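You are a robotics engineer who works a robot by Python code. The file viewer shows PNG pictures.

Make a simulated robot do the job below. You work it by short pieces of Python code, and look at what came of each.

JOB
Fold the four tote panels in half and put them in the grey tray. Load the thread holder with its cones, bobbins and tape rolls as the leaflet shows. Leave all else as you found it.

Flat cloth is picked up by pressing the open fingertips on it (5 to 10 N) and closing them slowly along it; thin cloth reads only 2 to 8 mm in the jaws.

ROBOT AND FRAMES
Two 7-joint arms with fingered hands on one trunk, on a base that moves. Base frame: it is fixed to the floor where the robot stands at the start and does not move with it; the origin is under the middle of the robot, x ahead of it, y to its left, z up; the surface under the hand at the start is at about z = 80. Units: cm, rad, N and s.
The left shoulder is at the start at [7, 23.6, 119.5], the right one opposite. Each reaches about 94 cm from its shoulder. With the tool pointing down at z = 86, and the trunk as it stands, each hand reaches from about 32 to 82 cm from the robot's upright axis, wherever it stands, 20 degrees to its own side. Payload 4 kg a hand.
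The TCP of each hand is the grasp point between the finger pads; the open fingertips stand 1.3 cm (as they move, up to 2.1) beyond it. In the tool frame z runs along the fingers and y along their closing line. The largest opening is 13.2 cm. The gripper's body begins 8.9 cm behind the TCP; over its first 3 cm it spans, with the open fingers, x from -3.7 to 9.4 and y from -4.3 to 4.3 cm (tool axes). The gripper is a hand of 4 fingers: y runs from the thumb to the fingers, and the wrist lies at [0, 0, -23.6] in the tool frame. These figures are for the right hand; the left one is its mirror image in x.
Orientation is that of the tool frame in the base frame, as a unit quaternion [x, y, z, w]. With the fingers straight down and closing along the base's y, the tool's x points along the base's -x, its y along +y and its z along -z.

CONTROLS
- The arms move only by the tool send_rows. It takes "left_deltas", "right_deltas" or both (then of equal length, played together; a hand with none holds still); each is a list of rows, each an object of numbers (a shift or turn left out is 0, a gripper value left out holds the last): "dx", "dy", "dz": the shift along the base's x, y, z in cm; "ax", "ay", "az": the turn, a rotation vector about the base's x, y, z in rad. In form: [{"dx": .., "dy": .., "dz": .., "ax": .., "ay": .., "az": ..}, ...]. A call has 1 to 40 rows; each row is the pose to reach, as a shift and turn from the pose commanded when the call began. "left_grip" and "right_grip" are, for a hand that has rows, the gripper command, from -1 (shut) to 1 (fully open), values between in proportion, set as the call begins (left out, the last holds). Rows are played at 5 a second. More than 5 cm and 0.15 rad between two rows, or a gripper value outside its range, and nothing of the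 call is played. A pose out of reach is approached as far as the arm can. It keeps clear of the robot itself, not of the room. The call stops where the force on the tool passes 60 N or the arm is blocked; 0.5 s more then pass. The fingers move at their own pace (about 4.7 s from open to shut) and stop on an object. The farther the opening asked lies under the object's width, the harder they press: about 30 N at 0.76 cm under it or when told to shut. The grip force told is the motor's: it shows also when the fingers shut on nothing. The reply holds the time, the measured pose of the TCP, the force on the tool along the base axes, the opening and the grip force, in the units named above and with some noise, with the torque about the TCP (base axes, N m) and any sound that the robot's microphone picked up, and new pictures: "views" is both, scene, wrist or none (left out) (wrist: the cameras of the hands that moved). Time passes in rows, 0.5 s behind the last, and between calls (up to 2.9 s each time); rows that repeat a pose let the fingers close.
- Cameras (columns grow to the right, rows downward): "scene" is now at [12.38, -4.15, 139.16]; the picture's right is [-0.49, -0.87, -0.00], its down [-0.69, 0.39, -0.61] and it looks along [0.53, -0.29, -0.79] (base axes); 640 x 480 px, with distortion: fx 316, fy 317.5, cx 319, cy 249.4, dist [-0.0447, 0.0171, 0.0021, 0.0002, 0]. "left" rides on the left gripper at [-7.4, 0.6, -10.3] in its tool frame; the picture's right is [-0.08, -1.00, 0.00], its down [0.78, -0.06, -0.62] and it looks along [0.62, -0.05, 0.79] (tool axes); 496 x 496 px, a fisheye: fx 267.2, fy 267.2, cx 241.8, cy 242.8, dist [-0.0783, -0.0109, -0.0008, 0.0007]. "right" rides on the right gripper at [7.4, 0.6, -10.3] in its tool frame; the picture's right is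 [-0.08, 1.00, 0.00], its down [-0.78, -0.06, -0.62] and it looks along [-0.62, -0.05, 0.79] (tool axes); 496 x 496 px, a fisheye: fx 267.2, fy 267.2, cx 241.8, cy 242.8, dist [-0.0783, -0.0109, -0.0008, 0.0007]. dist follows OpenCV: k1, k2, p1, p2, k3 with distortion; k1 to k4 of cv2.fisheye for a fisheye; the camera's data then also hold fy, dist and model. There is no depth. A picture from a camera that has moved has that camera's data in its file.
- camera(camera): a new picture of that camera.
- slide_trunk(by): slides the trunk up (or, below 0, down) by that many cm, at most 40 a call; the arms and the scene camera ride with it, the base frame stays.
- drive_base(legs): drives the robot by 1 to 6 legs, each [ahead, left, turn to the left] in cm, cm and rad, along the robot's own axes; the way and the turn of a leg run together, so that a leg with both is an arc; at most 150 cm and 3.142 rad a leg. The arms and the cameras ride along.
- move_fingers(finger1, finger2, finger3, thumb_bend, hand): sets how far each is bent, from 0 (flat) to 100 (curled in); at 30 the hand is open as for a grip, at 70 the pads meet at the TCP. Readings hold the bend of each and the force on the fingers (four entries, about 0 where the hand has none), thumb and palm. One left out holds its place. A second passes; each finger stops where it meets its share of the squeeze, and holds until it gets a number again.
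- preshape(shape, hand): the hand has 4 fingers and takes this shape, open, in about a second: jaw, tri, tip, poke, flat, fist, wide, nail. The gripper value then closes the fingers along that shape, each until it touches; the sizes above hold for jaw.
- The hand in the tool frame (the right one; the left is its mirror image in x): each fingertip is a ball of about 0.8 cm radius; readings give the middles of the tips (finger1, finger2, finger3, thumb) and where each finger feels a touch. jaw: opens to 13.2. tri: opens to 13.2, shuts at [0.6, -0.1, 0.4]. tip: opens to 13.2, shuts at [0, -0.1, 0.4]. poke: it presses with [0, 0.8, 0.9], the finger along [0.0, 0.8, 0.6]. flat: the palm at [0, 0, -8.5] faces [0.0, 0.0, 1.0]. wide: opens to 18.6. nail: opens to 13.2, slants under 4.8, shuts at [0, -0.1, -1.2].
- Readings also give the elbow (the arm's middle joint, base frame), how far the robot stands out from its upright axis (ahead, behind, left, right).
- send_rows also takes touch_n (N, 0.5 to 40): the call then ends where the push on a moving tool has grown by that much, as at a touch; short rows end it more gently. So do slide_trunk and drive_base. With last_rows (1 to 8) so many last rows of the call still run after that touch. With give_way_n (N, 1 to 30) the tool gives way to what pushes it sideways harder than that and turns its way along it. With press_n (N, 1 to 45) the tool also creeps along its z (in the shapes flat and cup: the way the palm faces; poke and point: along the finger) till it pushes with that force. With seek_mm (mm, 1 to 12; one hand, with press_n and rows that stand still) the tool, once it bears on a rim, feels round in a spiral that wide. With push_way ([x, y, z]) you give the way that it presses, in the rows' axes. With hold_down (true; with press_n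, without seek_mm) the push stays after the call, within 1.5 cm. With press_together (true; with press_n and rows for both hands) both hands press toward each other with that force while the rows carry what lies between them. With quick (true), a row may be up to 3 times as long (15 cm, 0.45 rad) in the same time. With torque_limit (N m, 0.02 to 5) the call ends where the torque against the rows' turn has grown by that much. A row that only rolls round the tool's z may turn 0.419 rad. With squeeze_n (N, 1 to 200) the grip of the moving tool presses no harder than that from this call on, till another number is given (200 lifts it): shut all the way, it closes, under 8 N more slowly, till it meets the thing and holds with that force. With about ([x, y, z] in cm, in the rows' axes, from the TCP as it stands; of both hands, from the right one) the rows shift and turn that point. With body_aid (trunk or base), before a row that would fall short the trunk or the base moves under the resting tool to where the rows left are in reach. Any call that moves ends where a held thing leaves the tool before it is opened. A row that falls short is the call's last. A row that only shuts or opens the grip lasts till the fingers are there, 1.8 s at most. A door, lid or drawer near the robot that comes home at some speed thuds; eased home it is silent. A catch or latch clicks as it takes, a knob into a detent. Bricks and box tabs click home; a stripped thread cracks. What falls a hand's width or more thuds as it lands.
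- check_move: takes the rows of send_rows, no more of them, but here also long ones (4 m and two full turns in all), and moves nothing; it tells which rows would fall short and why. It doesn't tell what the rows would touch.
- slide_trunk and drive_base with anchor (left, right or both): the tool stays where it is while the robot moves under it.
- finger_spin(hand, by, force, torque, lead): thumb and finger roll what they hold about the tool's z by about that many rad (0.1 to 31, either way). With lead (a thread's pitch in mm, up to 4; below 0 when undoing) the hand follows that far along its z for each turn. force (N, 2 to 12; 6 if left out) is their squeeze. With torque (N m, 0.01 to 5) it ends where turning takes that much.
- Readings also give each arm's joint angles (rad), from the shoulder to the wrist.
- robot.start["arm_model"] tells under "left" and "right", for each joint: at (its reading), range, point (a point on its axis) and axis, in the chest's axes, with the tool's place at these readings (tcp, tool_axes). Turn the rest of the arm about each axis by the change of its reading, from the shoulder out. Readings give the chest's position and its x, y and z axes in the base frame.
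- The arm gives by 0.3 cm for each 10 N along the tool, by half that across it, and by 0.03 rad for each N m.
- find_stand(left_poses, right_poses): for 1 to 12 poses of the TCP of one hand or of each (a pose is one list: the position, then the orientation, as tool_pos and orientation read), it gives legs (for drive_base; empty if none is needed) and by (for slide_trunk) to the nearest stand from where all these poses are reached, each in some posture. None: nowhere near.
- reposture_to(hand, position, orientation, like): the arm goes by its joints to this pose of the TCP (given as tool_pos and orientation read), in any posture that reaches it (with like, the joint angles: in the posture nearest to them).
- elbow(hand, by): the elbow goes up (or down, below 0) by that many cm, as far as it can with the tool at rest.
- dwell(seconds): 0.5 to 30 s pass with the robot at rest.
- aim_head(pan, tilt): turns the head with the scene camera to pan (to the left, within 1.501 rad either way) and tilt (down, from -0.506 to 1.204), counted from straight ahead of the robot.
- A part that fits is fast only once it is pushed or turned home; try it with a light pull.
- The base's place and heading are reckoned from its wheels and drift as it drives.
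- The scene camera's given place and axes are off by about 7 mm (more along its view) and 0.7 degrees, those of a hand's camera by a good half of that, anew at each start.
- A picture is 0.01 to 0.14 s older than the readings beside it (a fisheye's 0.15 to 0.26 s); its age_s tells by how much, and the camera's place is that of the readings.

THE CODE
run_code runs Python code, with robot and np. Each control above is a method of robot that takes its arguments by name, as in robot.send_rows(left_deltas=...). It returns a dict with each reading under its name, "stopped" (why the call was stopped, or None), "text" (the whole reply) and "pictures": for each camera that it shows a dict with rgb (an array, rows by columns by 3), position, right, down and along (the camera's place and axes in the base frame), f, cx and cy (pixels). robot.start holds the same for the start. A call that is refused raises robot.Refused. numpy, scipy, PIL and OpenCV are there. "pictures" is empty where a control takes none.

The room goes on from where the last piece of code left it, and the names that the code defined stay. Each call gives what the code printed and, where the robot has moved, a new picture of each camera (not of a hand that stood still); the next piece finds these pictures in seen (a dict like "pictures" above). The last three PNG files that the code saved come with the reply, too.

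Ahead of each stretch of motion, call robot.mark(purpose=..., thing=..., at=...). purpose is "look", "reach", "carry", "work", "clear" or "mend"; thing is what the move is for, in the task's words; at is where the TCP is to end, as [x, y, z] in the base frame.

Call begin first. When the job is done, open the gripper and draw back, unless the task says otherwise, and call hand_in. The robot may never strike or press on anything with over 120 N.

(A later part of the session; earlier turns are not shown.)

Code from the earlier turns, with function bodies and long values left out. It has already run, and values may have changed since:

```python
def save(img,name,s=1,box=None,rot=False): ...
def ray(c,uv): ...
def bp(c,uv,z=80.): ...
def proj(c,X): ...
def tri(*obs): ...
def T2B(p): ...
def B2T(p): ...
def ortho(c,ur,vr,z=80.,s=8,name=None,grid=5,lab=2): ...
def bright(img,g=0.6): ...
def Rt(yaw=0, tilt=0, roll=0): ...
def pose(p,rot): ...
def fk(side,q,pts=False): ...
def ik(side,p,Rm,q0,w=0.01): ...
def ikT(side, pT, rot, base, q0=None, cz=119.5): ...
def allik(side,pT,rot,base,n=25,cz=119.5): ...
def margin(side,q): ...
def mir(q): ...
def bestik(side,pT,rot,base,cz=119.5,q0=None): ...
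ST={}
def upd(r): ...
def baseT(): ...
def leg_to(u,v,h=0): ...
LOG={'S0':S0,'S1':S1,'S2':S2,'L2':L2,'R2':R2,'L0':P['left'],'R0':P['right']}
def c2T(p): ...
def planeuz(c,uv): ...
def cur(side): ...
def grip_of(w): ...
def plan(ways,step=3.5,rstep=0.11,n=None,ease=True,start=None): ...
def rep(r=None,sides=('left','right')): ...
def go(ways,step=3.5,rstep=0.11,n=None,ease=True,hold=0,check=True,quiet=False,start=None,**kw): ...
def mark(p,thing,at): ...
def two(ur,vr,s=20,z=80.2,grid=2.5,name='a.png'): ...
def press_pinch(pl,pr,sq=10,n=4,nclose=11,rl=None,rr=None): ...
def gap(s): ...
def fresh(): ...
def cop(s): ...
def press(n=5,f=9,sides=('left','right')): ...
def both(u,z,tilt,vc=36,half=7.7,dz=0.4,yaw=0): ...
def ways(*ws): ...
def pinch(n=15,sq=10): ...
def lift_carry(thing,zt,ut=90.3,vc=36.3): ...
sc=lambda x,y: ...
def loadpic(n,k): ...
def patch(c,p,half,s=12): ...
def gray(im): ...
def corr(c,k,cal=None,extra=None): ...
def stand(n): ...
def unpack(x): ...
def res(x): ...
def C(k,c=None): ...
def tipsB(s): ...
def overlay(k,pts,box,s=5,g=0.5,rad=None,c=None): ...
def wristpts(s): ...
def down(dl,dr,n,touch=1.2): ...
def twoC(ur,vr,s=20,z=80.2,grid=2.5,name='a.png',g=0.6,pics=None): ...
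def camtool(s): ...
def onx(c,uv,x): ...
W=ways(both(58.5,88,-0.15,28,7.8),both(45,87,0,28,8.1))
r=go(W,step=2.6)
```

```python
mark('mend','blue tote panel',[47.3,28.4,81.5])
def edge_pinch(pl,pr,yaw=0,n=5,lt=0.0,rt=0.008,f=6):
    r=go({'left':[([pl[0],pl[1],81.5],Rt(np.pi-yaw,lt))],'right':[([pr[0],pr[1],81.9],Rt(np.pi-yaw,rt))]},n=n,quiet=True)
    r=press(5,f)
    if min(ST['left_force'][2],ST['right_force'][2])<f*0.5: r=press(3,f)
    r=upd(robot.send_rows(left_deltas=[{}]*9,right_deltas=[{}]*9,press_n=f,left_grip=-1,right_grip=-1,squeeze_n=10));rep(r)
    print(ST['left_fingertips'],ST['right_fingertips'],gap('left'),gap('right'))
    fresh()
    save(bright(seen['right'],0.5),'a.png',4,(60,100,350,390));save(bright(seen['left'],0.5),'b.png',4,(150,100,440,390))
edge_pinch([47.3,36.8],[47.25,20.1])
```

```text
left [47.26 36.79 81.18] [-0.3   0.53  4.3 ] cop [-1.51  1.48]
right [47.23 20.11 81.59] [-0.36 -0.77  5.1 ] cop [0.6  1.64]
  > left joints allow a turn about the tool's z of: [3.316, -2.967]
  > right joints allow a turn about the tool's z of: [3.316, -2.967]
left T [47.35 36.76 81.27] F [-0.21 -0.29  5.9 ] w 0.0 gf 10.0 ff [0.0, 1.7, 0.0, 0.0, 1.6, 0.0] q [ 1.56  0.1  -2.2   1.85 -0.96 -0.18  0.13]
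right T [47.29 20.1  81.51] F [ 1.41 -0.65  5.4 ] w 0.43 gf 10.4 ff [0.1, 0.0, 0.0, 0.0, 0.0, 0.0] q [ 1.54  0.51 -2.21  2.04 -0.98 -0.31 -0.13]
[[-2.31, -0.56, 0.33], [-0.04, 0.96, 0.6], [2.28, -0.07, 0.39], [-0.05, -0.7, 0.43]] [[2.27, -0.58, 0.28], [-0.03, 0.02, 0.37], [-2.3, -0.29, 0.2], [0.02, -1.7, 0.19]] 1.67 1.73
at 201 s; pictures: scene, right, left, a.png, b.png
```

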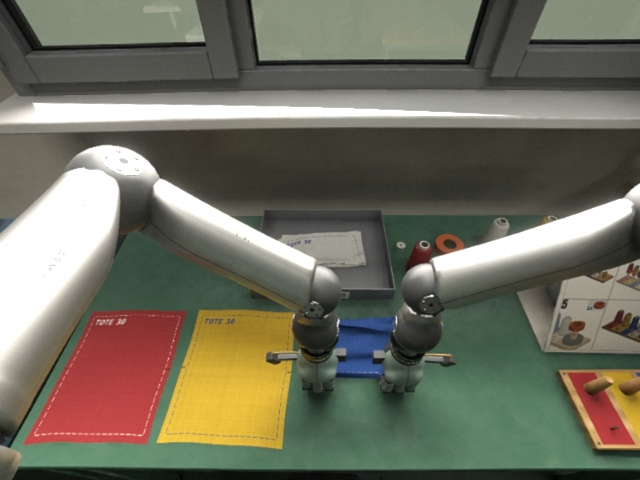

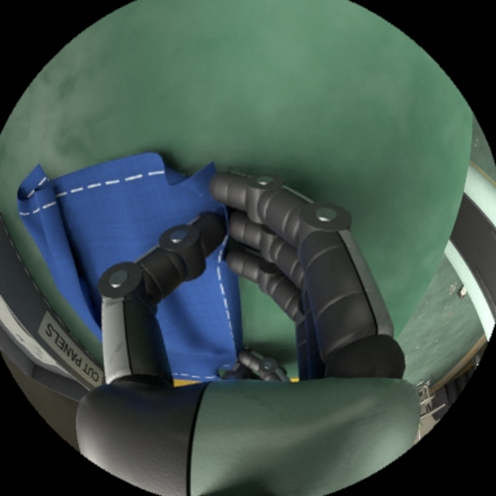

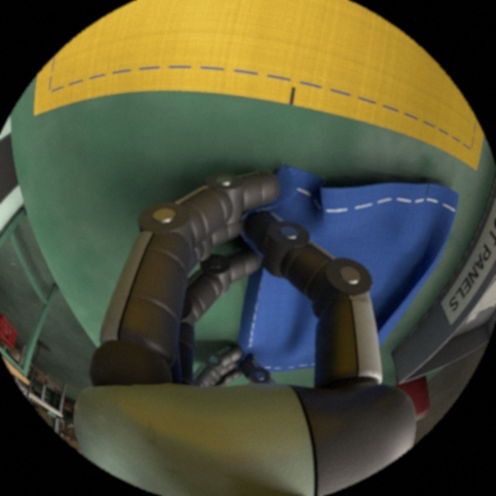

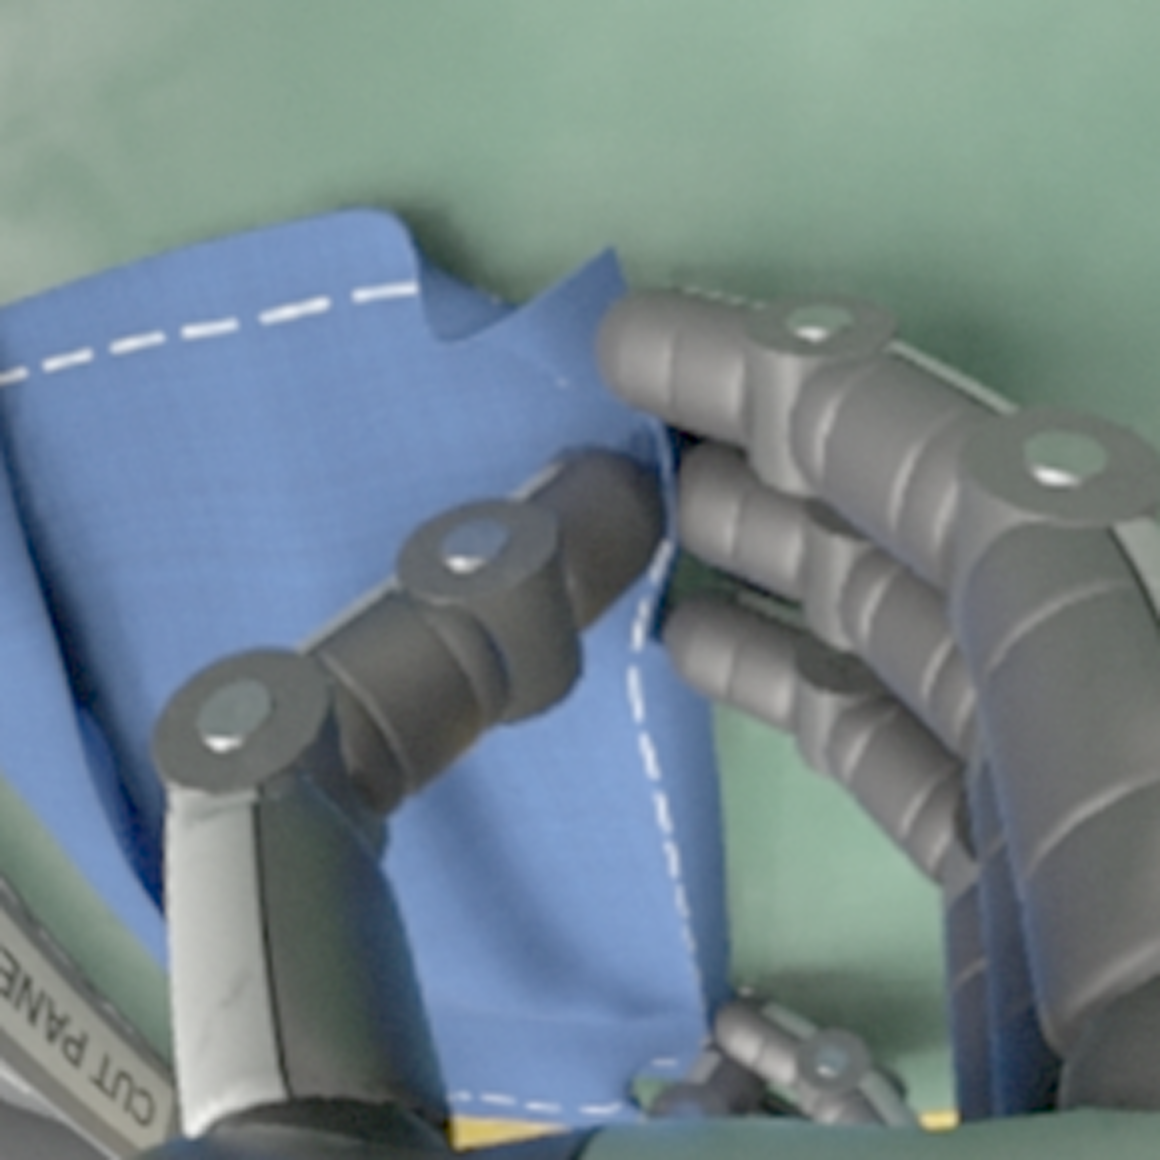

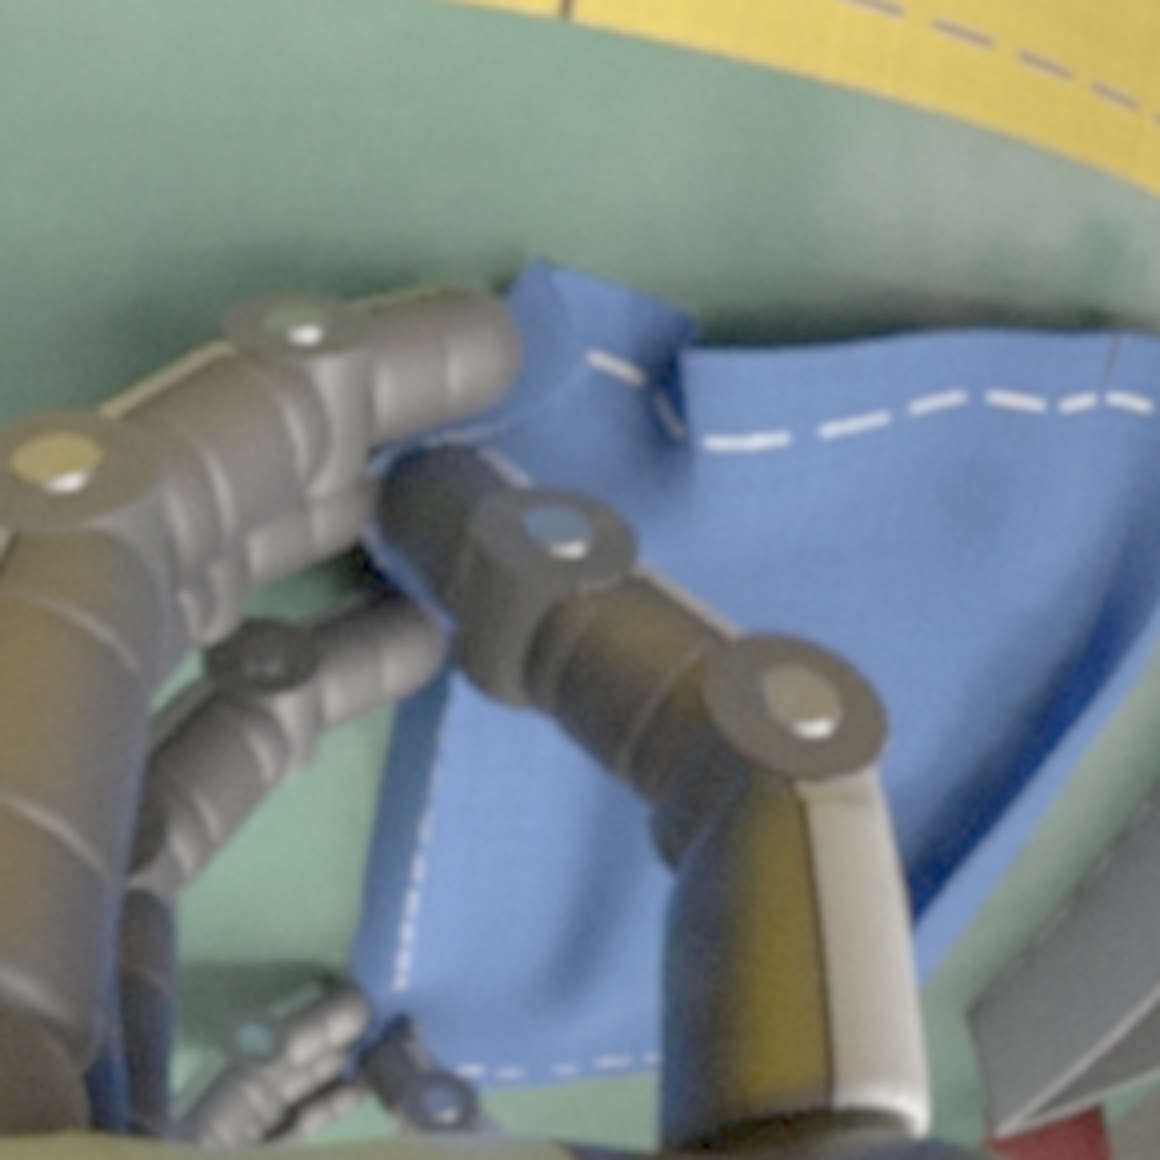

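```python
def lift_edge(thing,uend=58,vend=36.3,purpose='carry'):
    pl,pr=cur('left')[0],cur('right')[0];m=(pl+pr)/2;h=(pl[1]-pr[1])/2-0.35
    yaw=np.arctan2(pl[0]-pr[0],pl[1]-pr[1])
    mark(purpose,thing,[uend,vend,111])
    du=uend-m[0];dv=vend-m[1]
    W=ways(both(m[0]+0.6,84.5,0.03,m[1],h,yaw=yaw),both(m[0]+0.35*du,94,0.1,m[1],h,yaw=yaw*0.7),both(m[0]+0.7*du,105,0.2,m[1]+0.15*dv,h),both(uend,111.3,0.3,vend,h))
    r=go(W,step=2.0);print(gap('left'),gap('right'));return h
H=lift_edge('blue tote panel',purpose='mend')
```

```text
> left joints allow a turn about the tool's z of: [3.142, -2.967]
  > right joints allow a turn about the tool's z of: [2.793, -3.142]
left T [ 57.96  44.39 111.09] F [-0.22  0.02  0.4 ] w 0.0 gf 9.8 ff [0.0, 0.0, 0.0, 0.1, 0.0, 0.1] q [ 2.16  0.46 -1.92  2.16 -1.25  0.1   0.1 ]
right T [ 57.9   28.43 111.51] F [-0.45 -0.81  0.  ] w 0.2 gf 10.1 ff [0.0, 0.0, 0.1, 0.1, 0.0, 0.1] q [ 2.19  0.36 -1.93  2.11 -1.22  0.14  0.14]
1.62 1.53
at 206 s; pictures: scene, right, left
```

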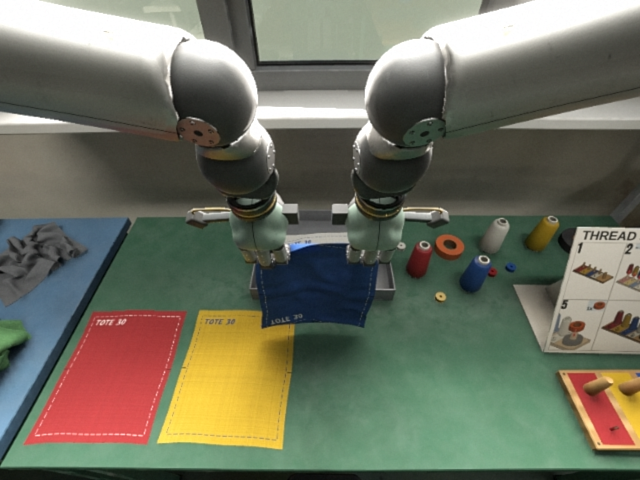

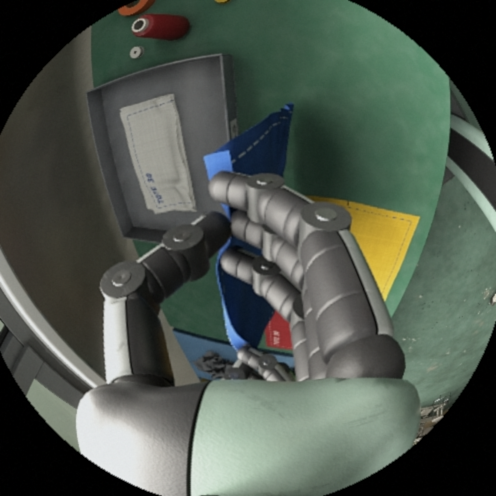

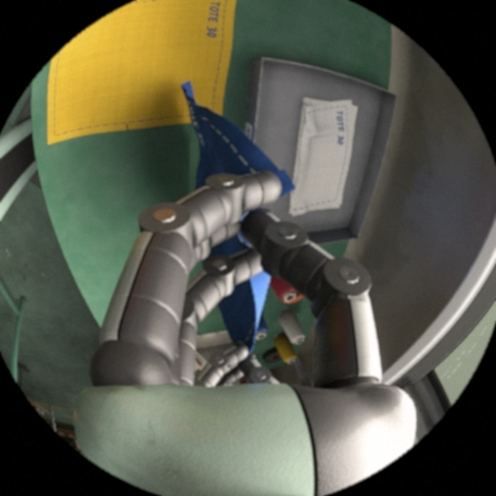

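```python
mark('work','fold blue tote panel in the tray',[90,36.3,94])
vc=36.3
W=ways(both(66,109.8,0.38,vc,H),both(74,107.6,0.45,vc,H),both(80,105.3,0.5,vc,H),both(83.5,103,0.52,vc,H))
r=go(W,step=1.7);print(gap('left'),gap('right'))
fresh();save(bright(seen['scene'],0.6),'a.png',7,(240,190,410,310));save(bright(seen['right'],0.45),'b.png',2.2);save(bright(seen['left'],0.45),'c.png',2.2)
```

```text
> left joints allow a turn about the tool's z of: [2.793, -4.014]
  > right joints allow a turn about the tool's z of: [4.014, -2.793]
left T [ 83.51  44.2  103.  ] F [-0.67  0.07  0.8 ] w 0.0 gf 10.1 ff [0.0, 0.1, 0.0, 0.0, 0.0, 0.0] q [ 1.87  0.24 -2.13  1.33 -0.93 -0.08 -0.45]
right T [ 83.53  28.18 103.33] F [-0.68 -0.46  0.3 ] w 0.2 gf 9.8 ff [0.0, 0.0, 0.0, 0.0, 0.1, 0.0] q [ 1.89  0.15 -2.18  1.29 -0.91 -0.04 -0.38]
1.62 1.53
at 212 s; pictures: scene, right, left, a.png, b.png, c.png
```

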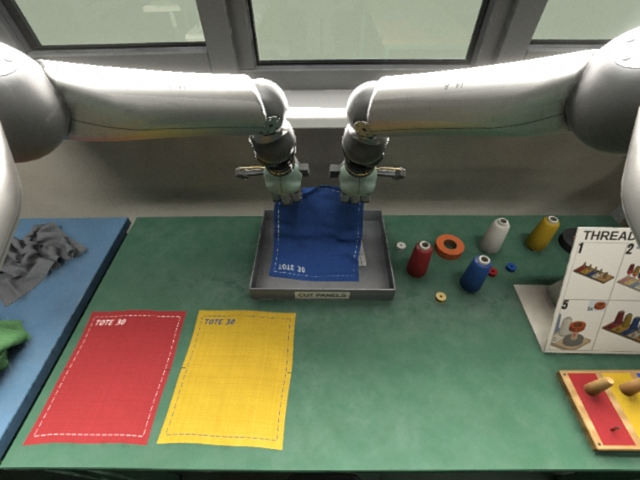

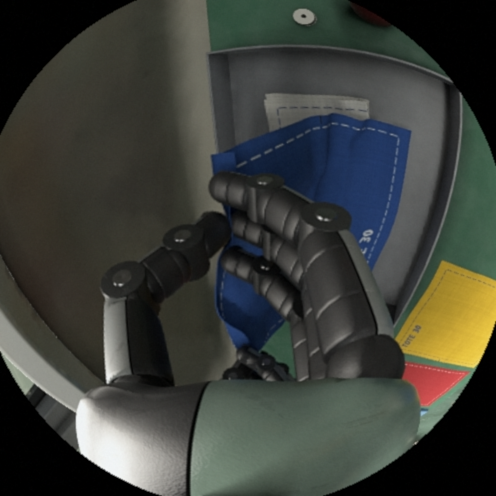

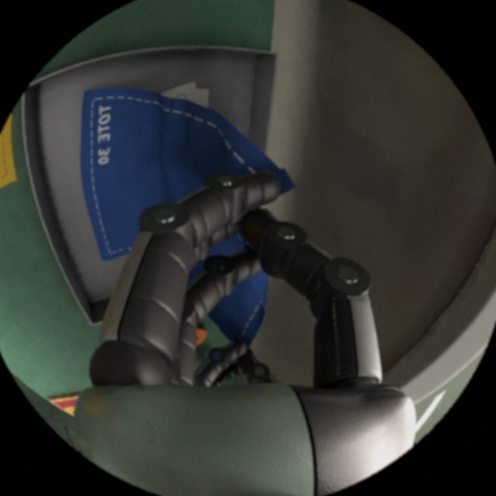

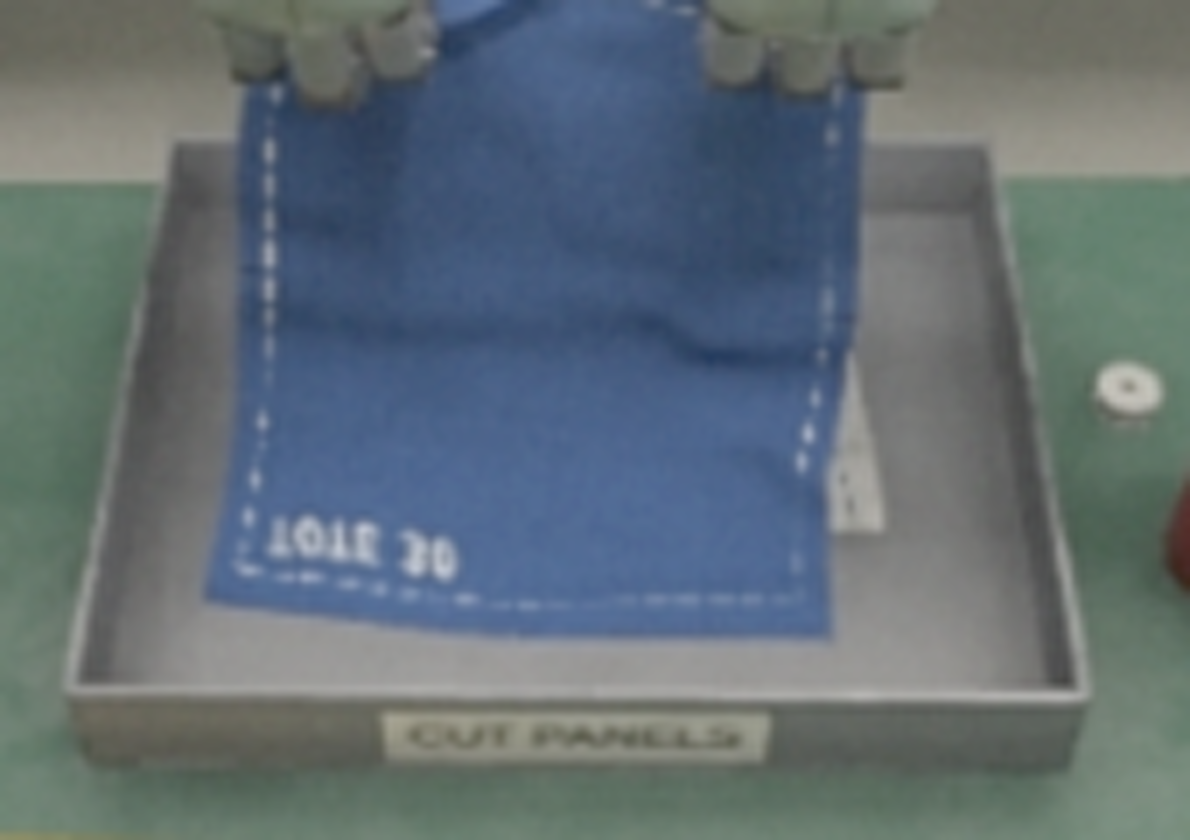

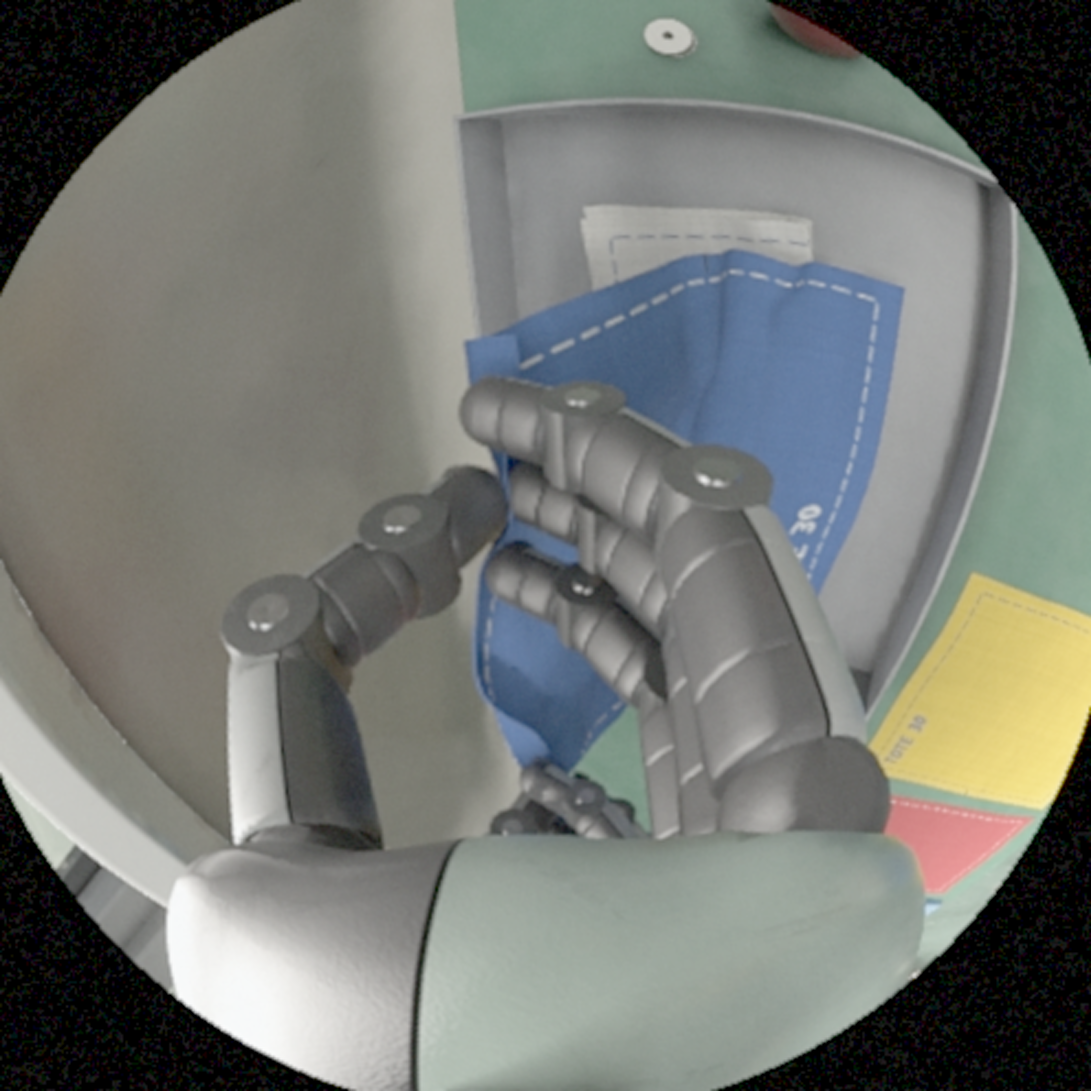

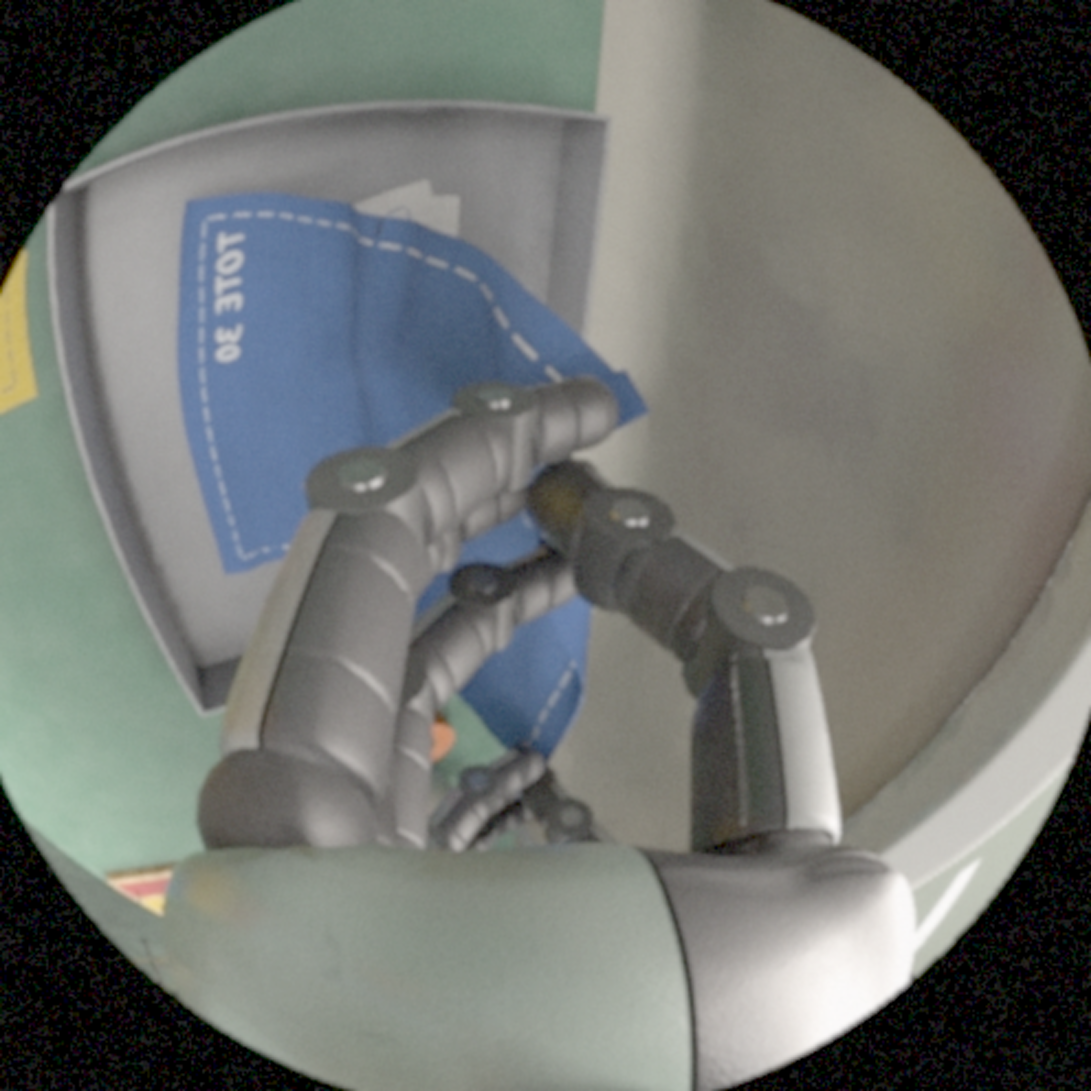

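```python
cr=B2T(bp(C('right'),(410.5,131),80.4));cl=B2T(bp(C('left'),(85,91),80.4));print(cl,cr)
def fold_over(cl,cr,H,zs=81.0,stop=3.0):
    m=(cl+cr)/2;yaw=np.arctan2(cl[0]-cr[0],cl[1]-cr[1]);x0=m[0];v0=m[1];p=(cur('left')[0]+cur('right')[0])/2
    vf=v0-15*np.sin(yaw)
    W=ways(both(x0+13,zs+17.3,0.52,(p[1]+vf)/2,H,yaw=yaw/2),both(x0+15.5,zs+13.0,0.52,vf,H,yaw=yaw),both(x0+12.5,zs+11.0,0.5,vf,H,yaw=yaw),both(x0+7,zs+8,0.45,(vf+v0)/2,H,yaw=yaw),both(x0+stop,zs+4.3,0.4,v0,H,yaw=yaw))
    r=go(W,step=1.4);print(gap('left'),gap('right'))
    fresh();twoC((69,97),(19,53),z=zs,name='a.png');save(bright(seen['right'],0.45),'b.png',2.2);save(bright(seen['left'],0.45),'c.png',2.2)
fold_over(cl,cr,H)
```

```text
[75.7  51.19 80.4 ] [73.97 26.02 80.4 ]
  > left joints allow a turn about the tool's z of: [2.618, -6.283]
  > right joints allow a turn about the tool's z of: [6.283, -2.967]
left T [78.37 46.62 85.28] F [-0.28 -0.1   1.  ] w 0.0 gf 10.6 ff [0.0, 0.1, 0.1, 0.0, 0.0, 0.1] q [ 1.54  0.28 -2.12  1.27 -0.82 -0.22 -0.62]
right T [77.19 30.71 85.71] F [-0.37 -0.45  0.1 ] w 0.2 gf 10.2 ff [0.1, 0.0, 0.0, 0.1, 0.0, 0.0] q [ 1.53  0.11 -2.09  1.2  -0.89 -0.22 -0.38]
1.62 1.53
at 218 s; pictures: scene, right, left, a.png, b.png, c.png
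```

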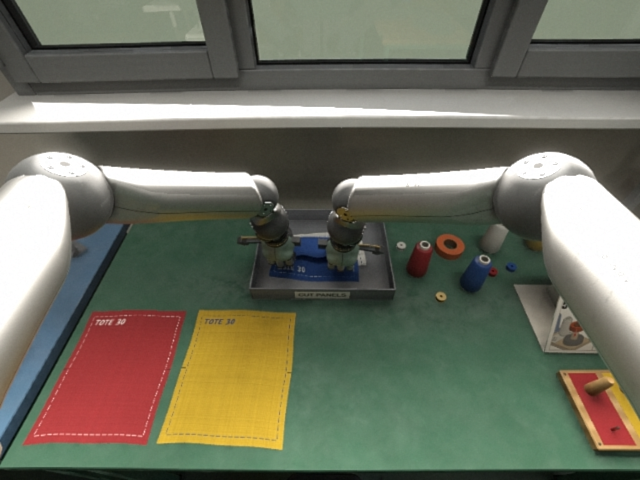

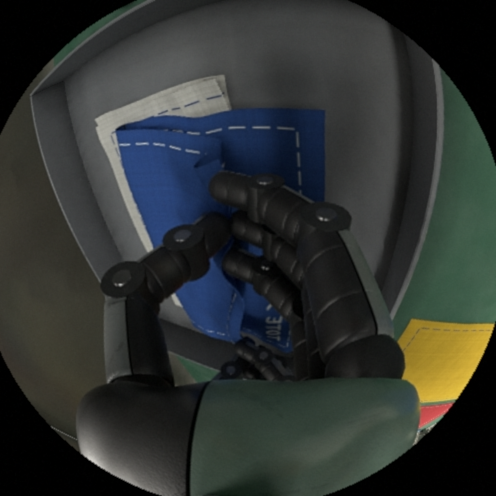

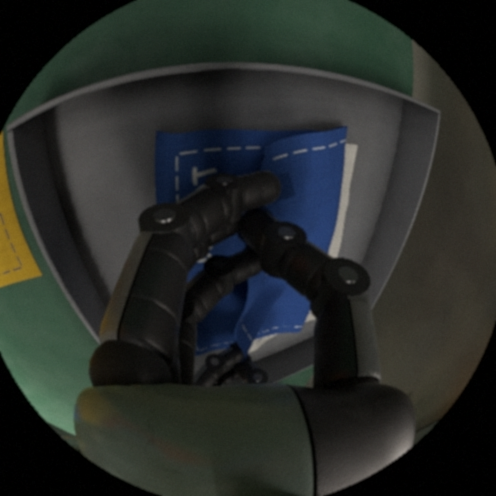

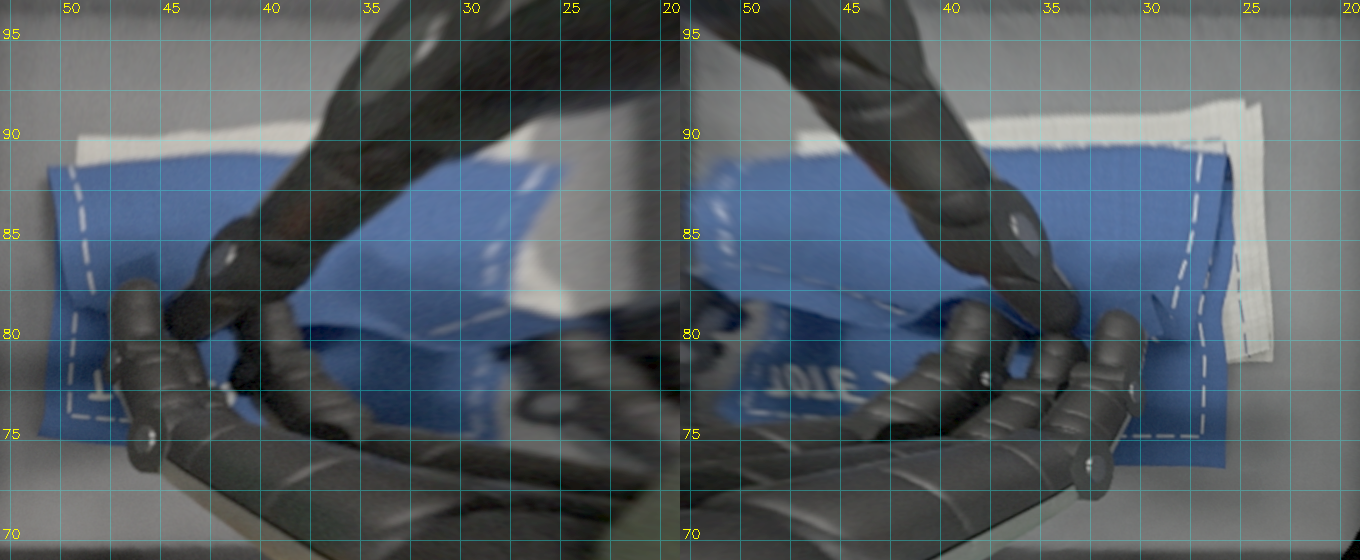

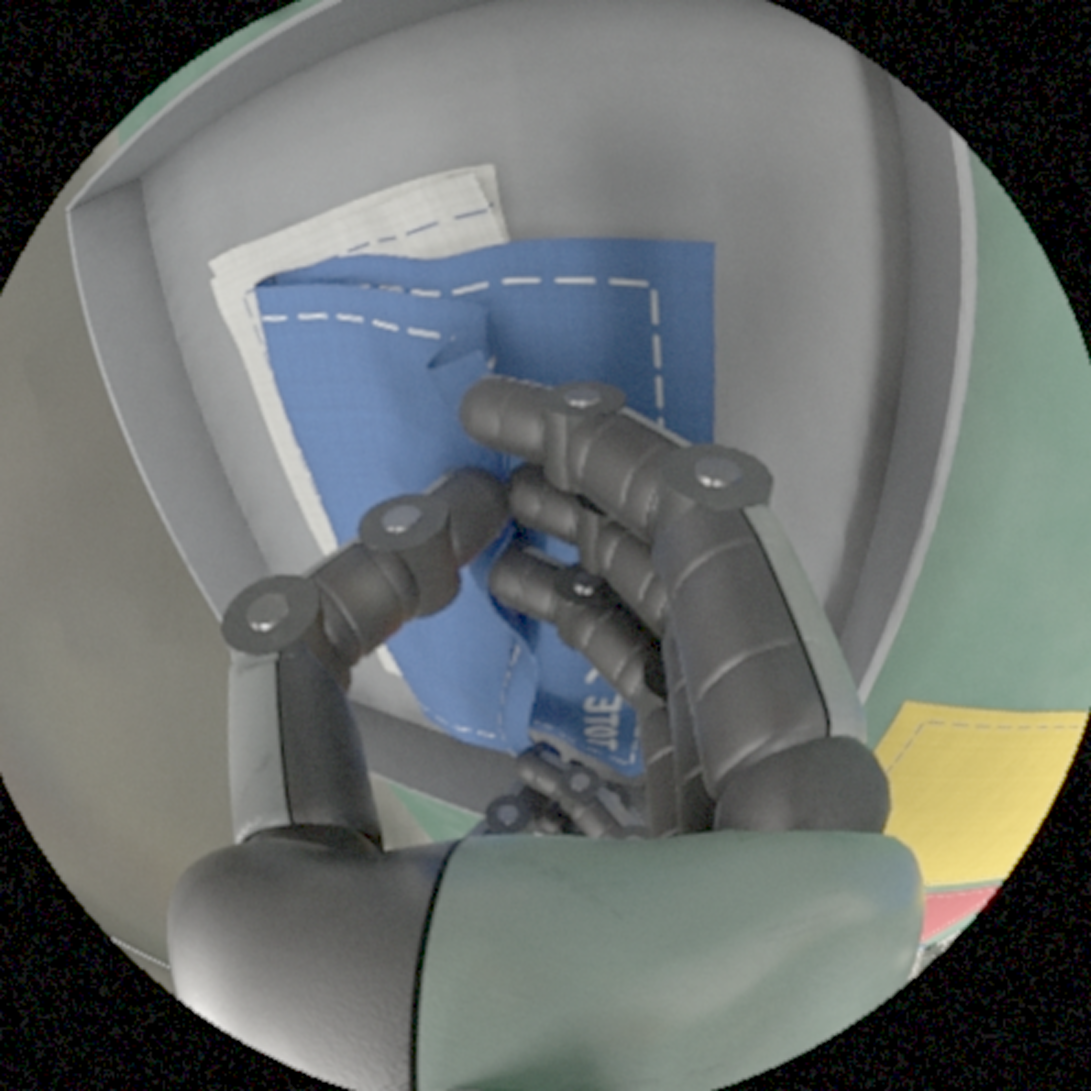

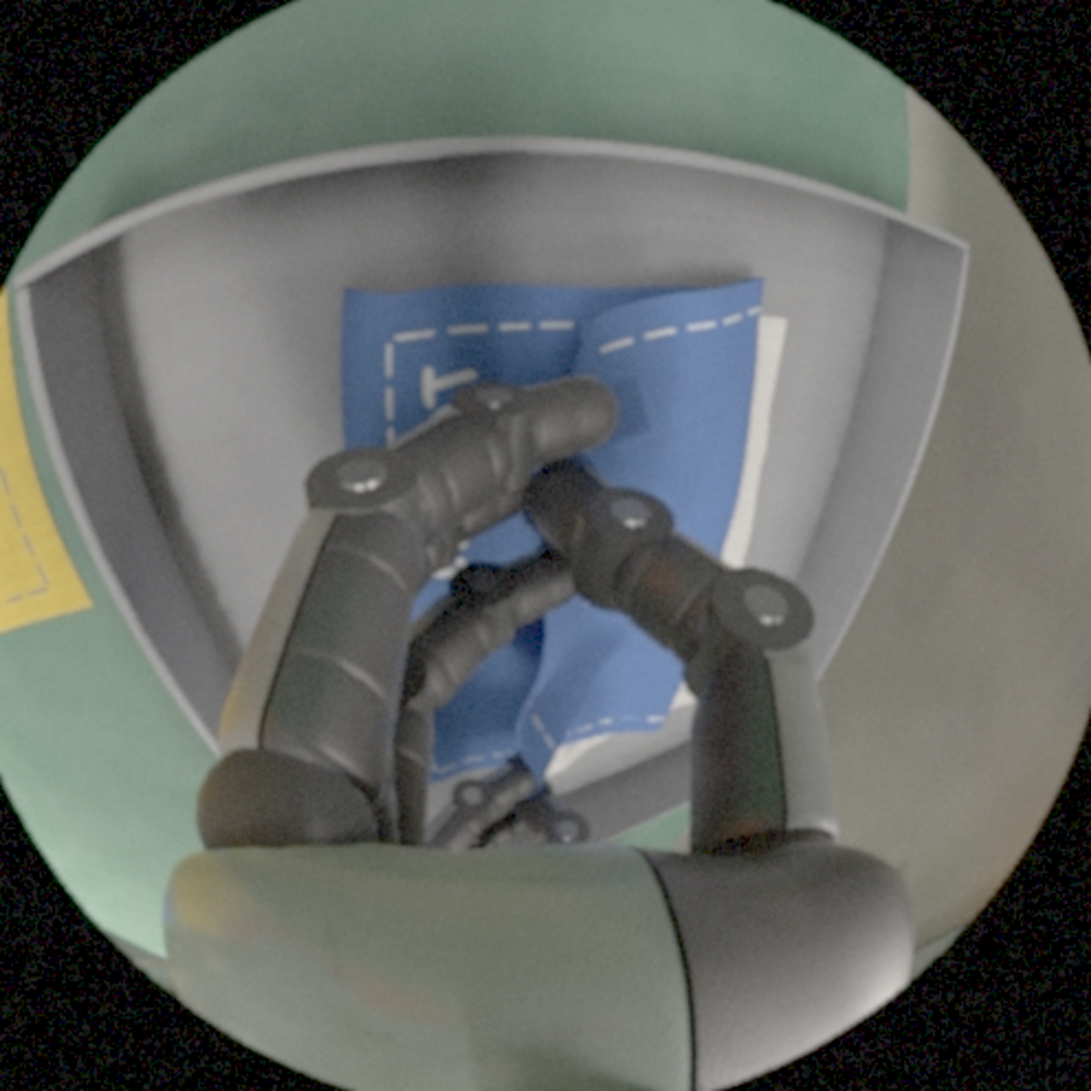

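```python
r=go({'left':[([77.2,46.6,82.6],Rt(np.pi-0.07,0.3))],'right':[([74.8,30.3,83.0],Rt(np.pi-0.07,0.28))]},n=6)
mark('clear','blue tote panel',[74,38,92])
r=go({'left':[([77.0,46.6,82.9],Rt(np.pi-0.07,0.27)),([76.6,46.6,84.2],Rt(np.pi-0.07,0.2))],'right':[([74.8,30.3,83.3],Rt(np.pi-0.07,0.25)),([74.8,30.3,84.6],Rt(np.pi-0.07,0.18))]},n=7,ease=False,left_grip=grip_of(3.6),right_grip=grip_of(3.6))
W=ways(both(75.5,90,0.15,38.5,8.2))
r=go(W,step=2.0,quiet=True)
fresh();twoC((69,97),(19,53),z=81,name='a.png');save(bright(seen['right'],0.45),'b.png',2.2);save(bright(seen['left'],0.45),'c.png',2.2)
```

```text
> left joints allow a turn about the tool's z of: [2.618, -6.283]
  > right joints allow a turn about the tool's z of: [6.283, -2.793]
left T [77.2  46.57 82.54] F [-0.21 -0.29  1.1 ] w 0.0 gf 9.4 ff [0.1, 0.0, 0.0, 0.1, 0.1, 0.0] q [ 1.49  0.23 -2.12  1.14 -0.86 -0.1  -0.66]
right T [74.83 30.26 83.01] F [-0.45 -0.81  0.2 ] w 0.2 gf 10.2 ff [0.0, 0.0, 0.0, 0.0, 0.0, 0.0] q [ 1.49  0.11 -2.09  1.14 -0.92 -0.12 -0.41]
  > left joints allow a turn about the tool's z of: [2.618, -6.283]
  > right joints allow a turn about the tool's z of: [6.283, -2.793]
left T [76.66 46.57 84.23] F [-0.35  0.08  1.  ] w 3.6 gf 0.0 ff [0.1, 0.0, 0.0, 0.0, 0.0, 0.0] q [ 1.52  0.21 -2.1   1.08 -0.94  0.04 -0.69]
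right T [74.89 30.32 84.59] F [-0.46 -0.49  0.  ] w 3.57 gf 0.2 ff [0.0, 0.1, 0.0, 0.1, 0.0, 0.0] q [ 1.51  0.06 -2.07  1.02 -1.01  0.04 -0.46]
at 222 s; pictures: scene, right, left, a.png, b.png, c.png
```

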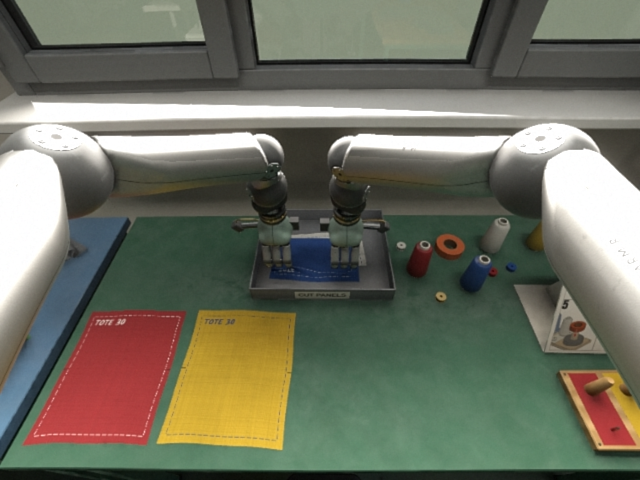

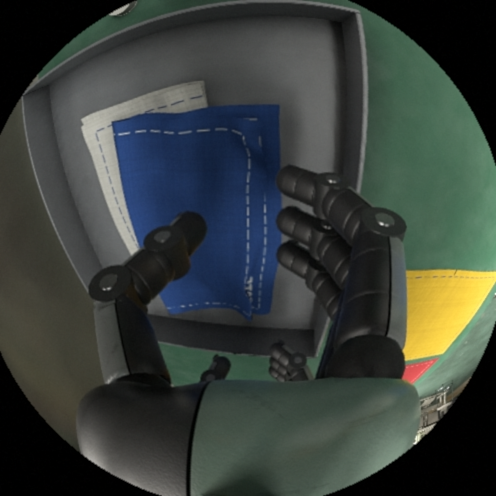

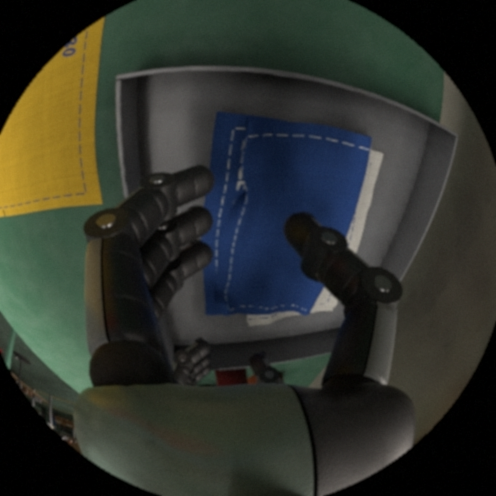

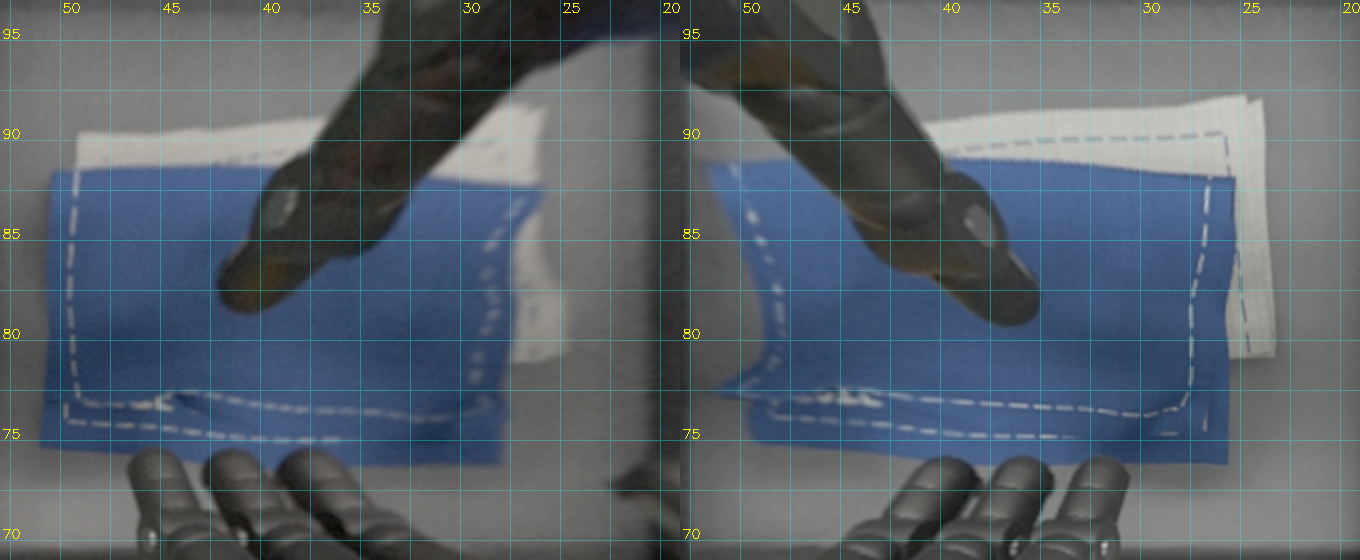

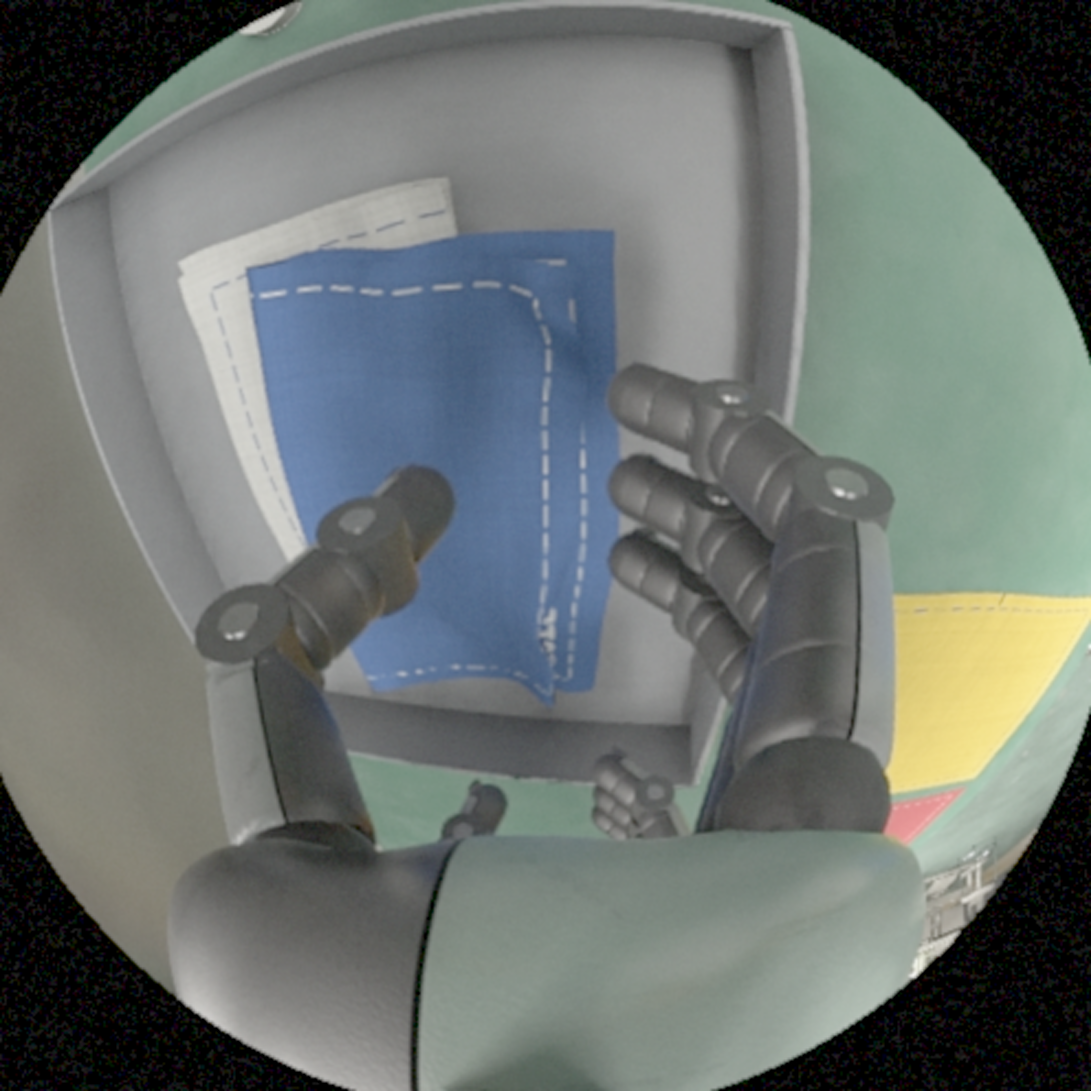

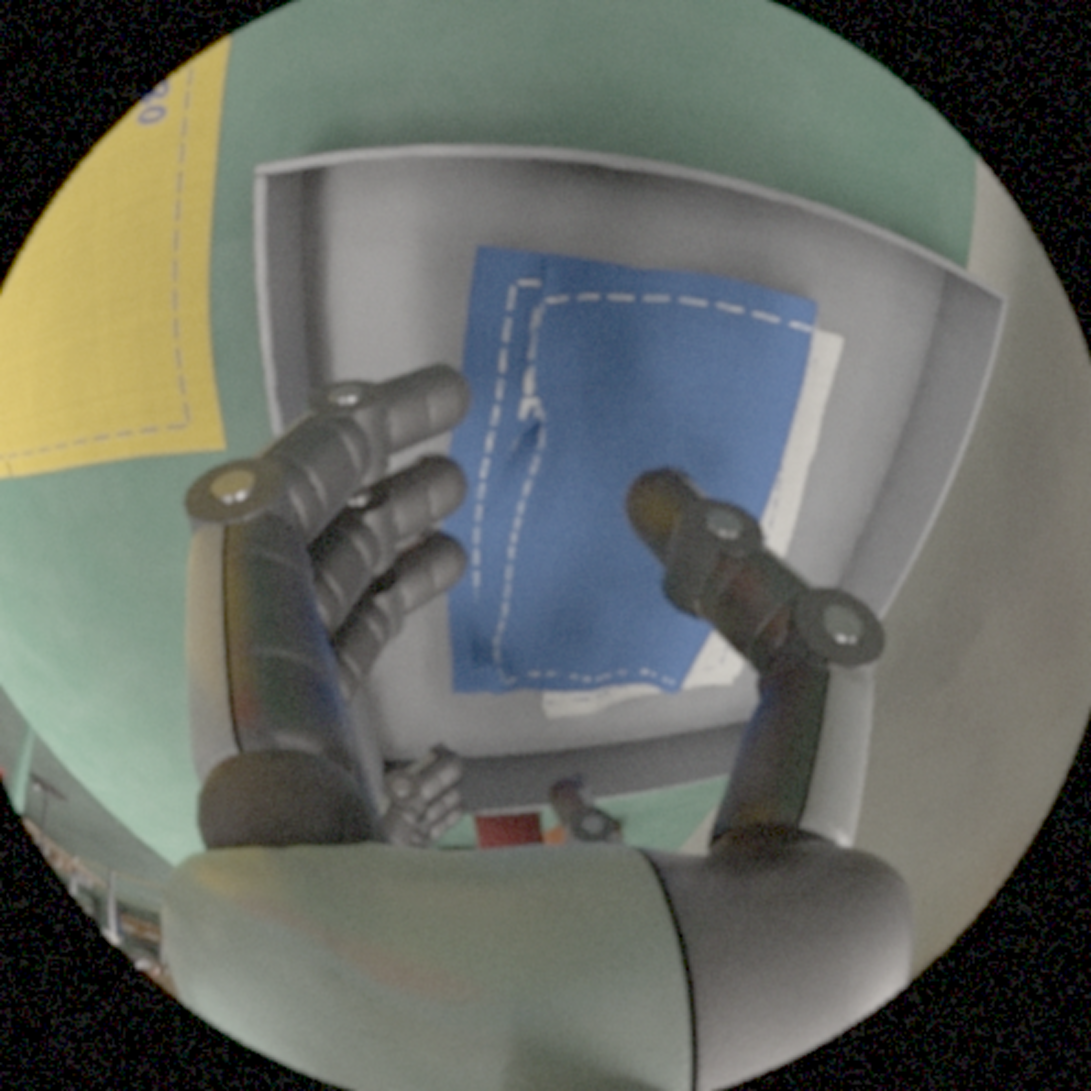

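```python
ortho(C('scene'),(28,70),(38,100),z=80,s=18,name='a.png',grid=2.5)
mark('reach','yellow tote panel',[35.8,55.8,81.5])
r=upd(robot.drive_base(legs=[leg_to(8.5,45)]));print(baseT())
W=ways(both(64,92,0.1,51,8.3),both(44,90,0,55,8.3),both(36.5,86,0,55.8,8.3))
r=go(W,step=3.2)
fresh();twoC((28,48),(39,73),z=80.05,name='b.png',g=0.8)
```

```text
[ 8.05 44.79  0.  ]
  > left joints allow a turn about the tool's z of: [2.967, -2.967]
  > right joints allow a turn about the tool's z of: [2.443, -3.665]
left T [36.56 64.07 85.99] F [-0.04  0.41  0.7 ] w 3.6 gf 0.0 ff [0.0, 0.0, 0.0, 0.0, 0.1, 0.0] q [ 1.53  0.71 -2.17  2.41 -1.15 -0.48  0.04]
right T [36.41 47.45 86.45] F [-0.12 -0.26  0.2 ] w 3.6 gf 0.1 ff [0.0, 0.0, 0.0, 0.0, 0.0, 0.1] q [ 1.52 -0.02 -2.01  2.08 -1.2  -0.26  0.49]
at 228 s; pictures: scene, right, left, a.png, b.png
```

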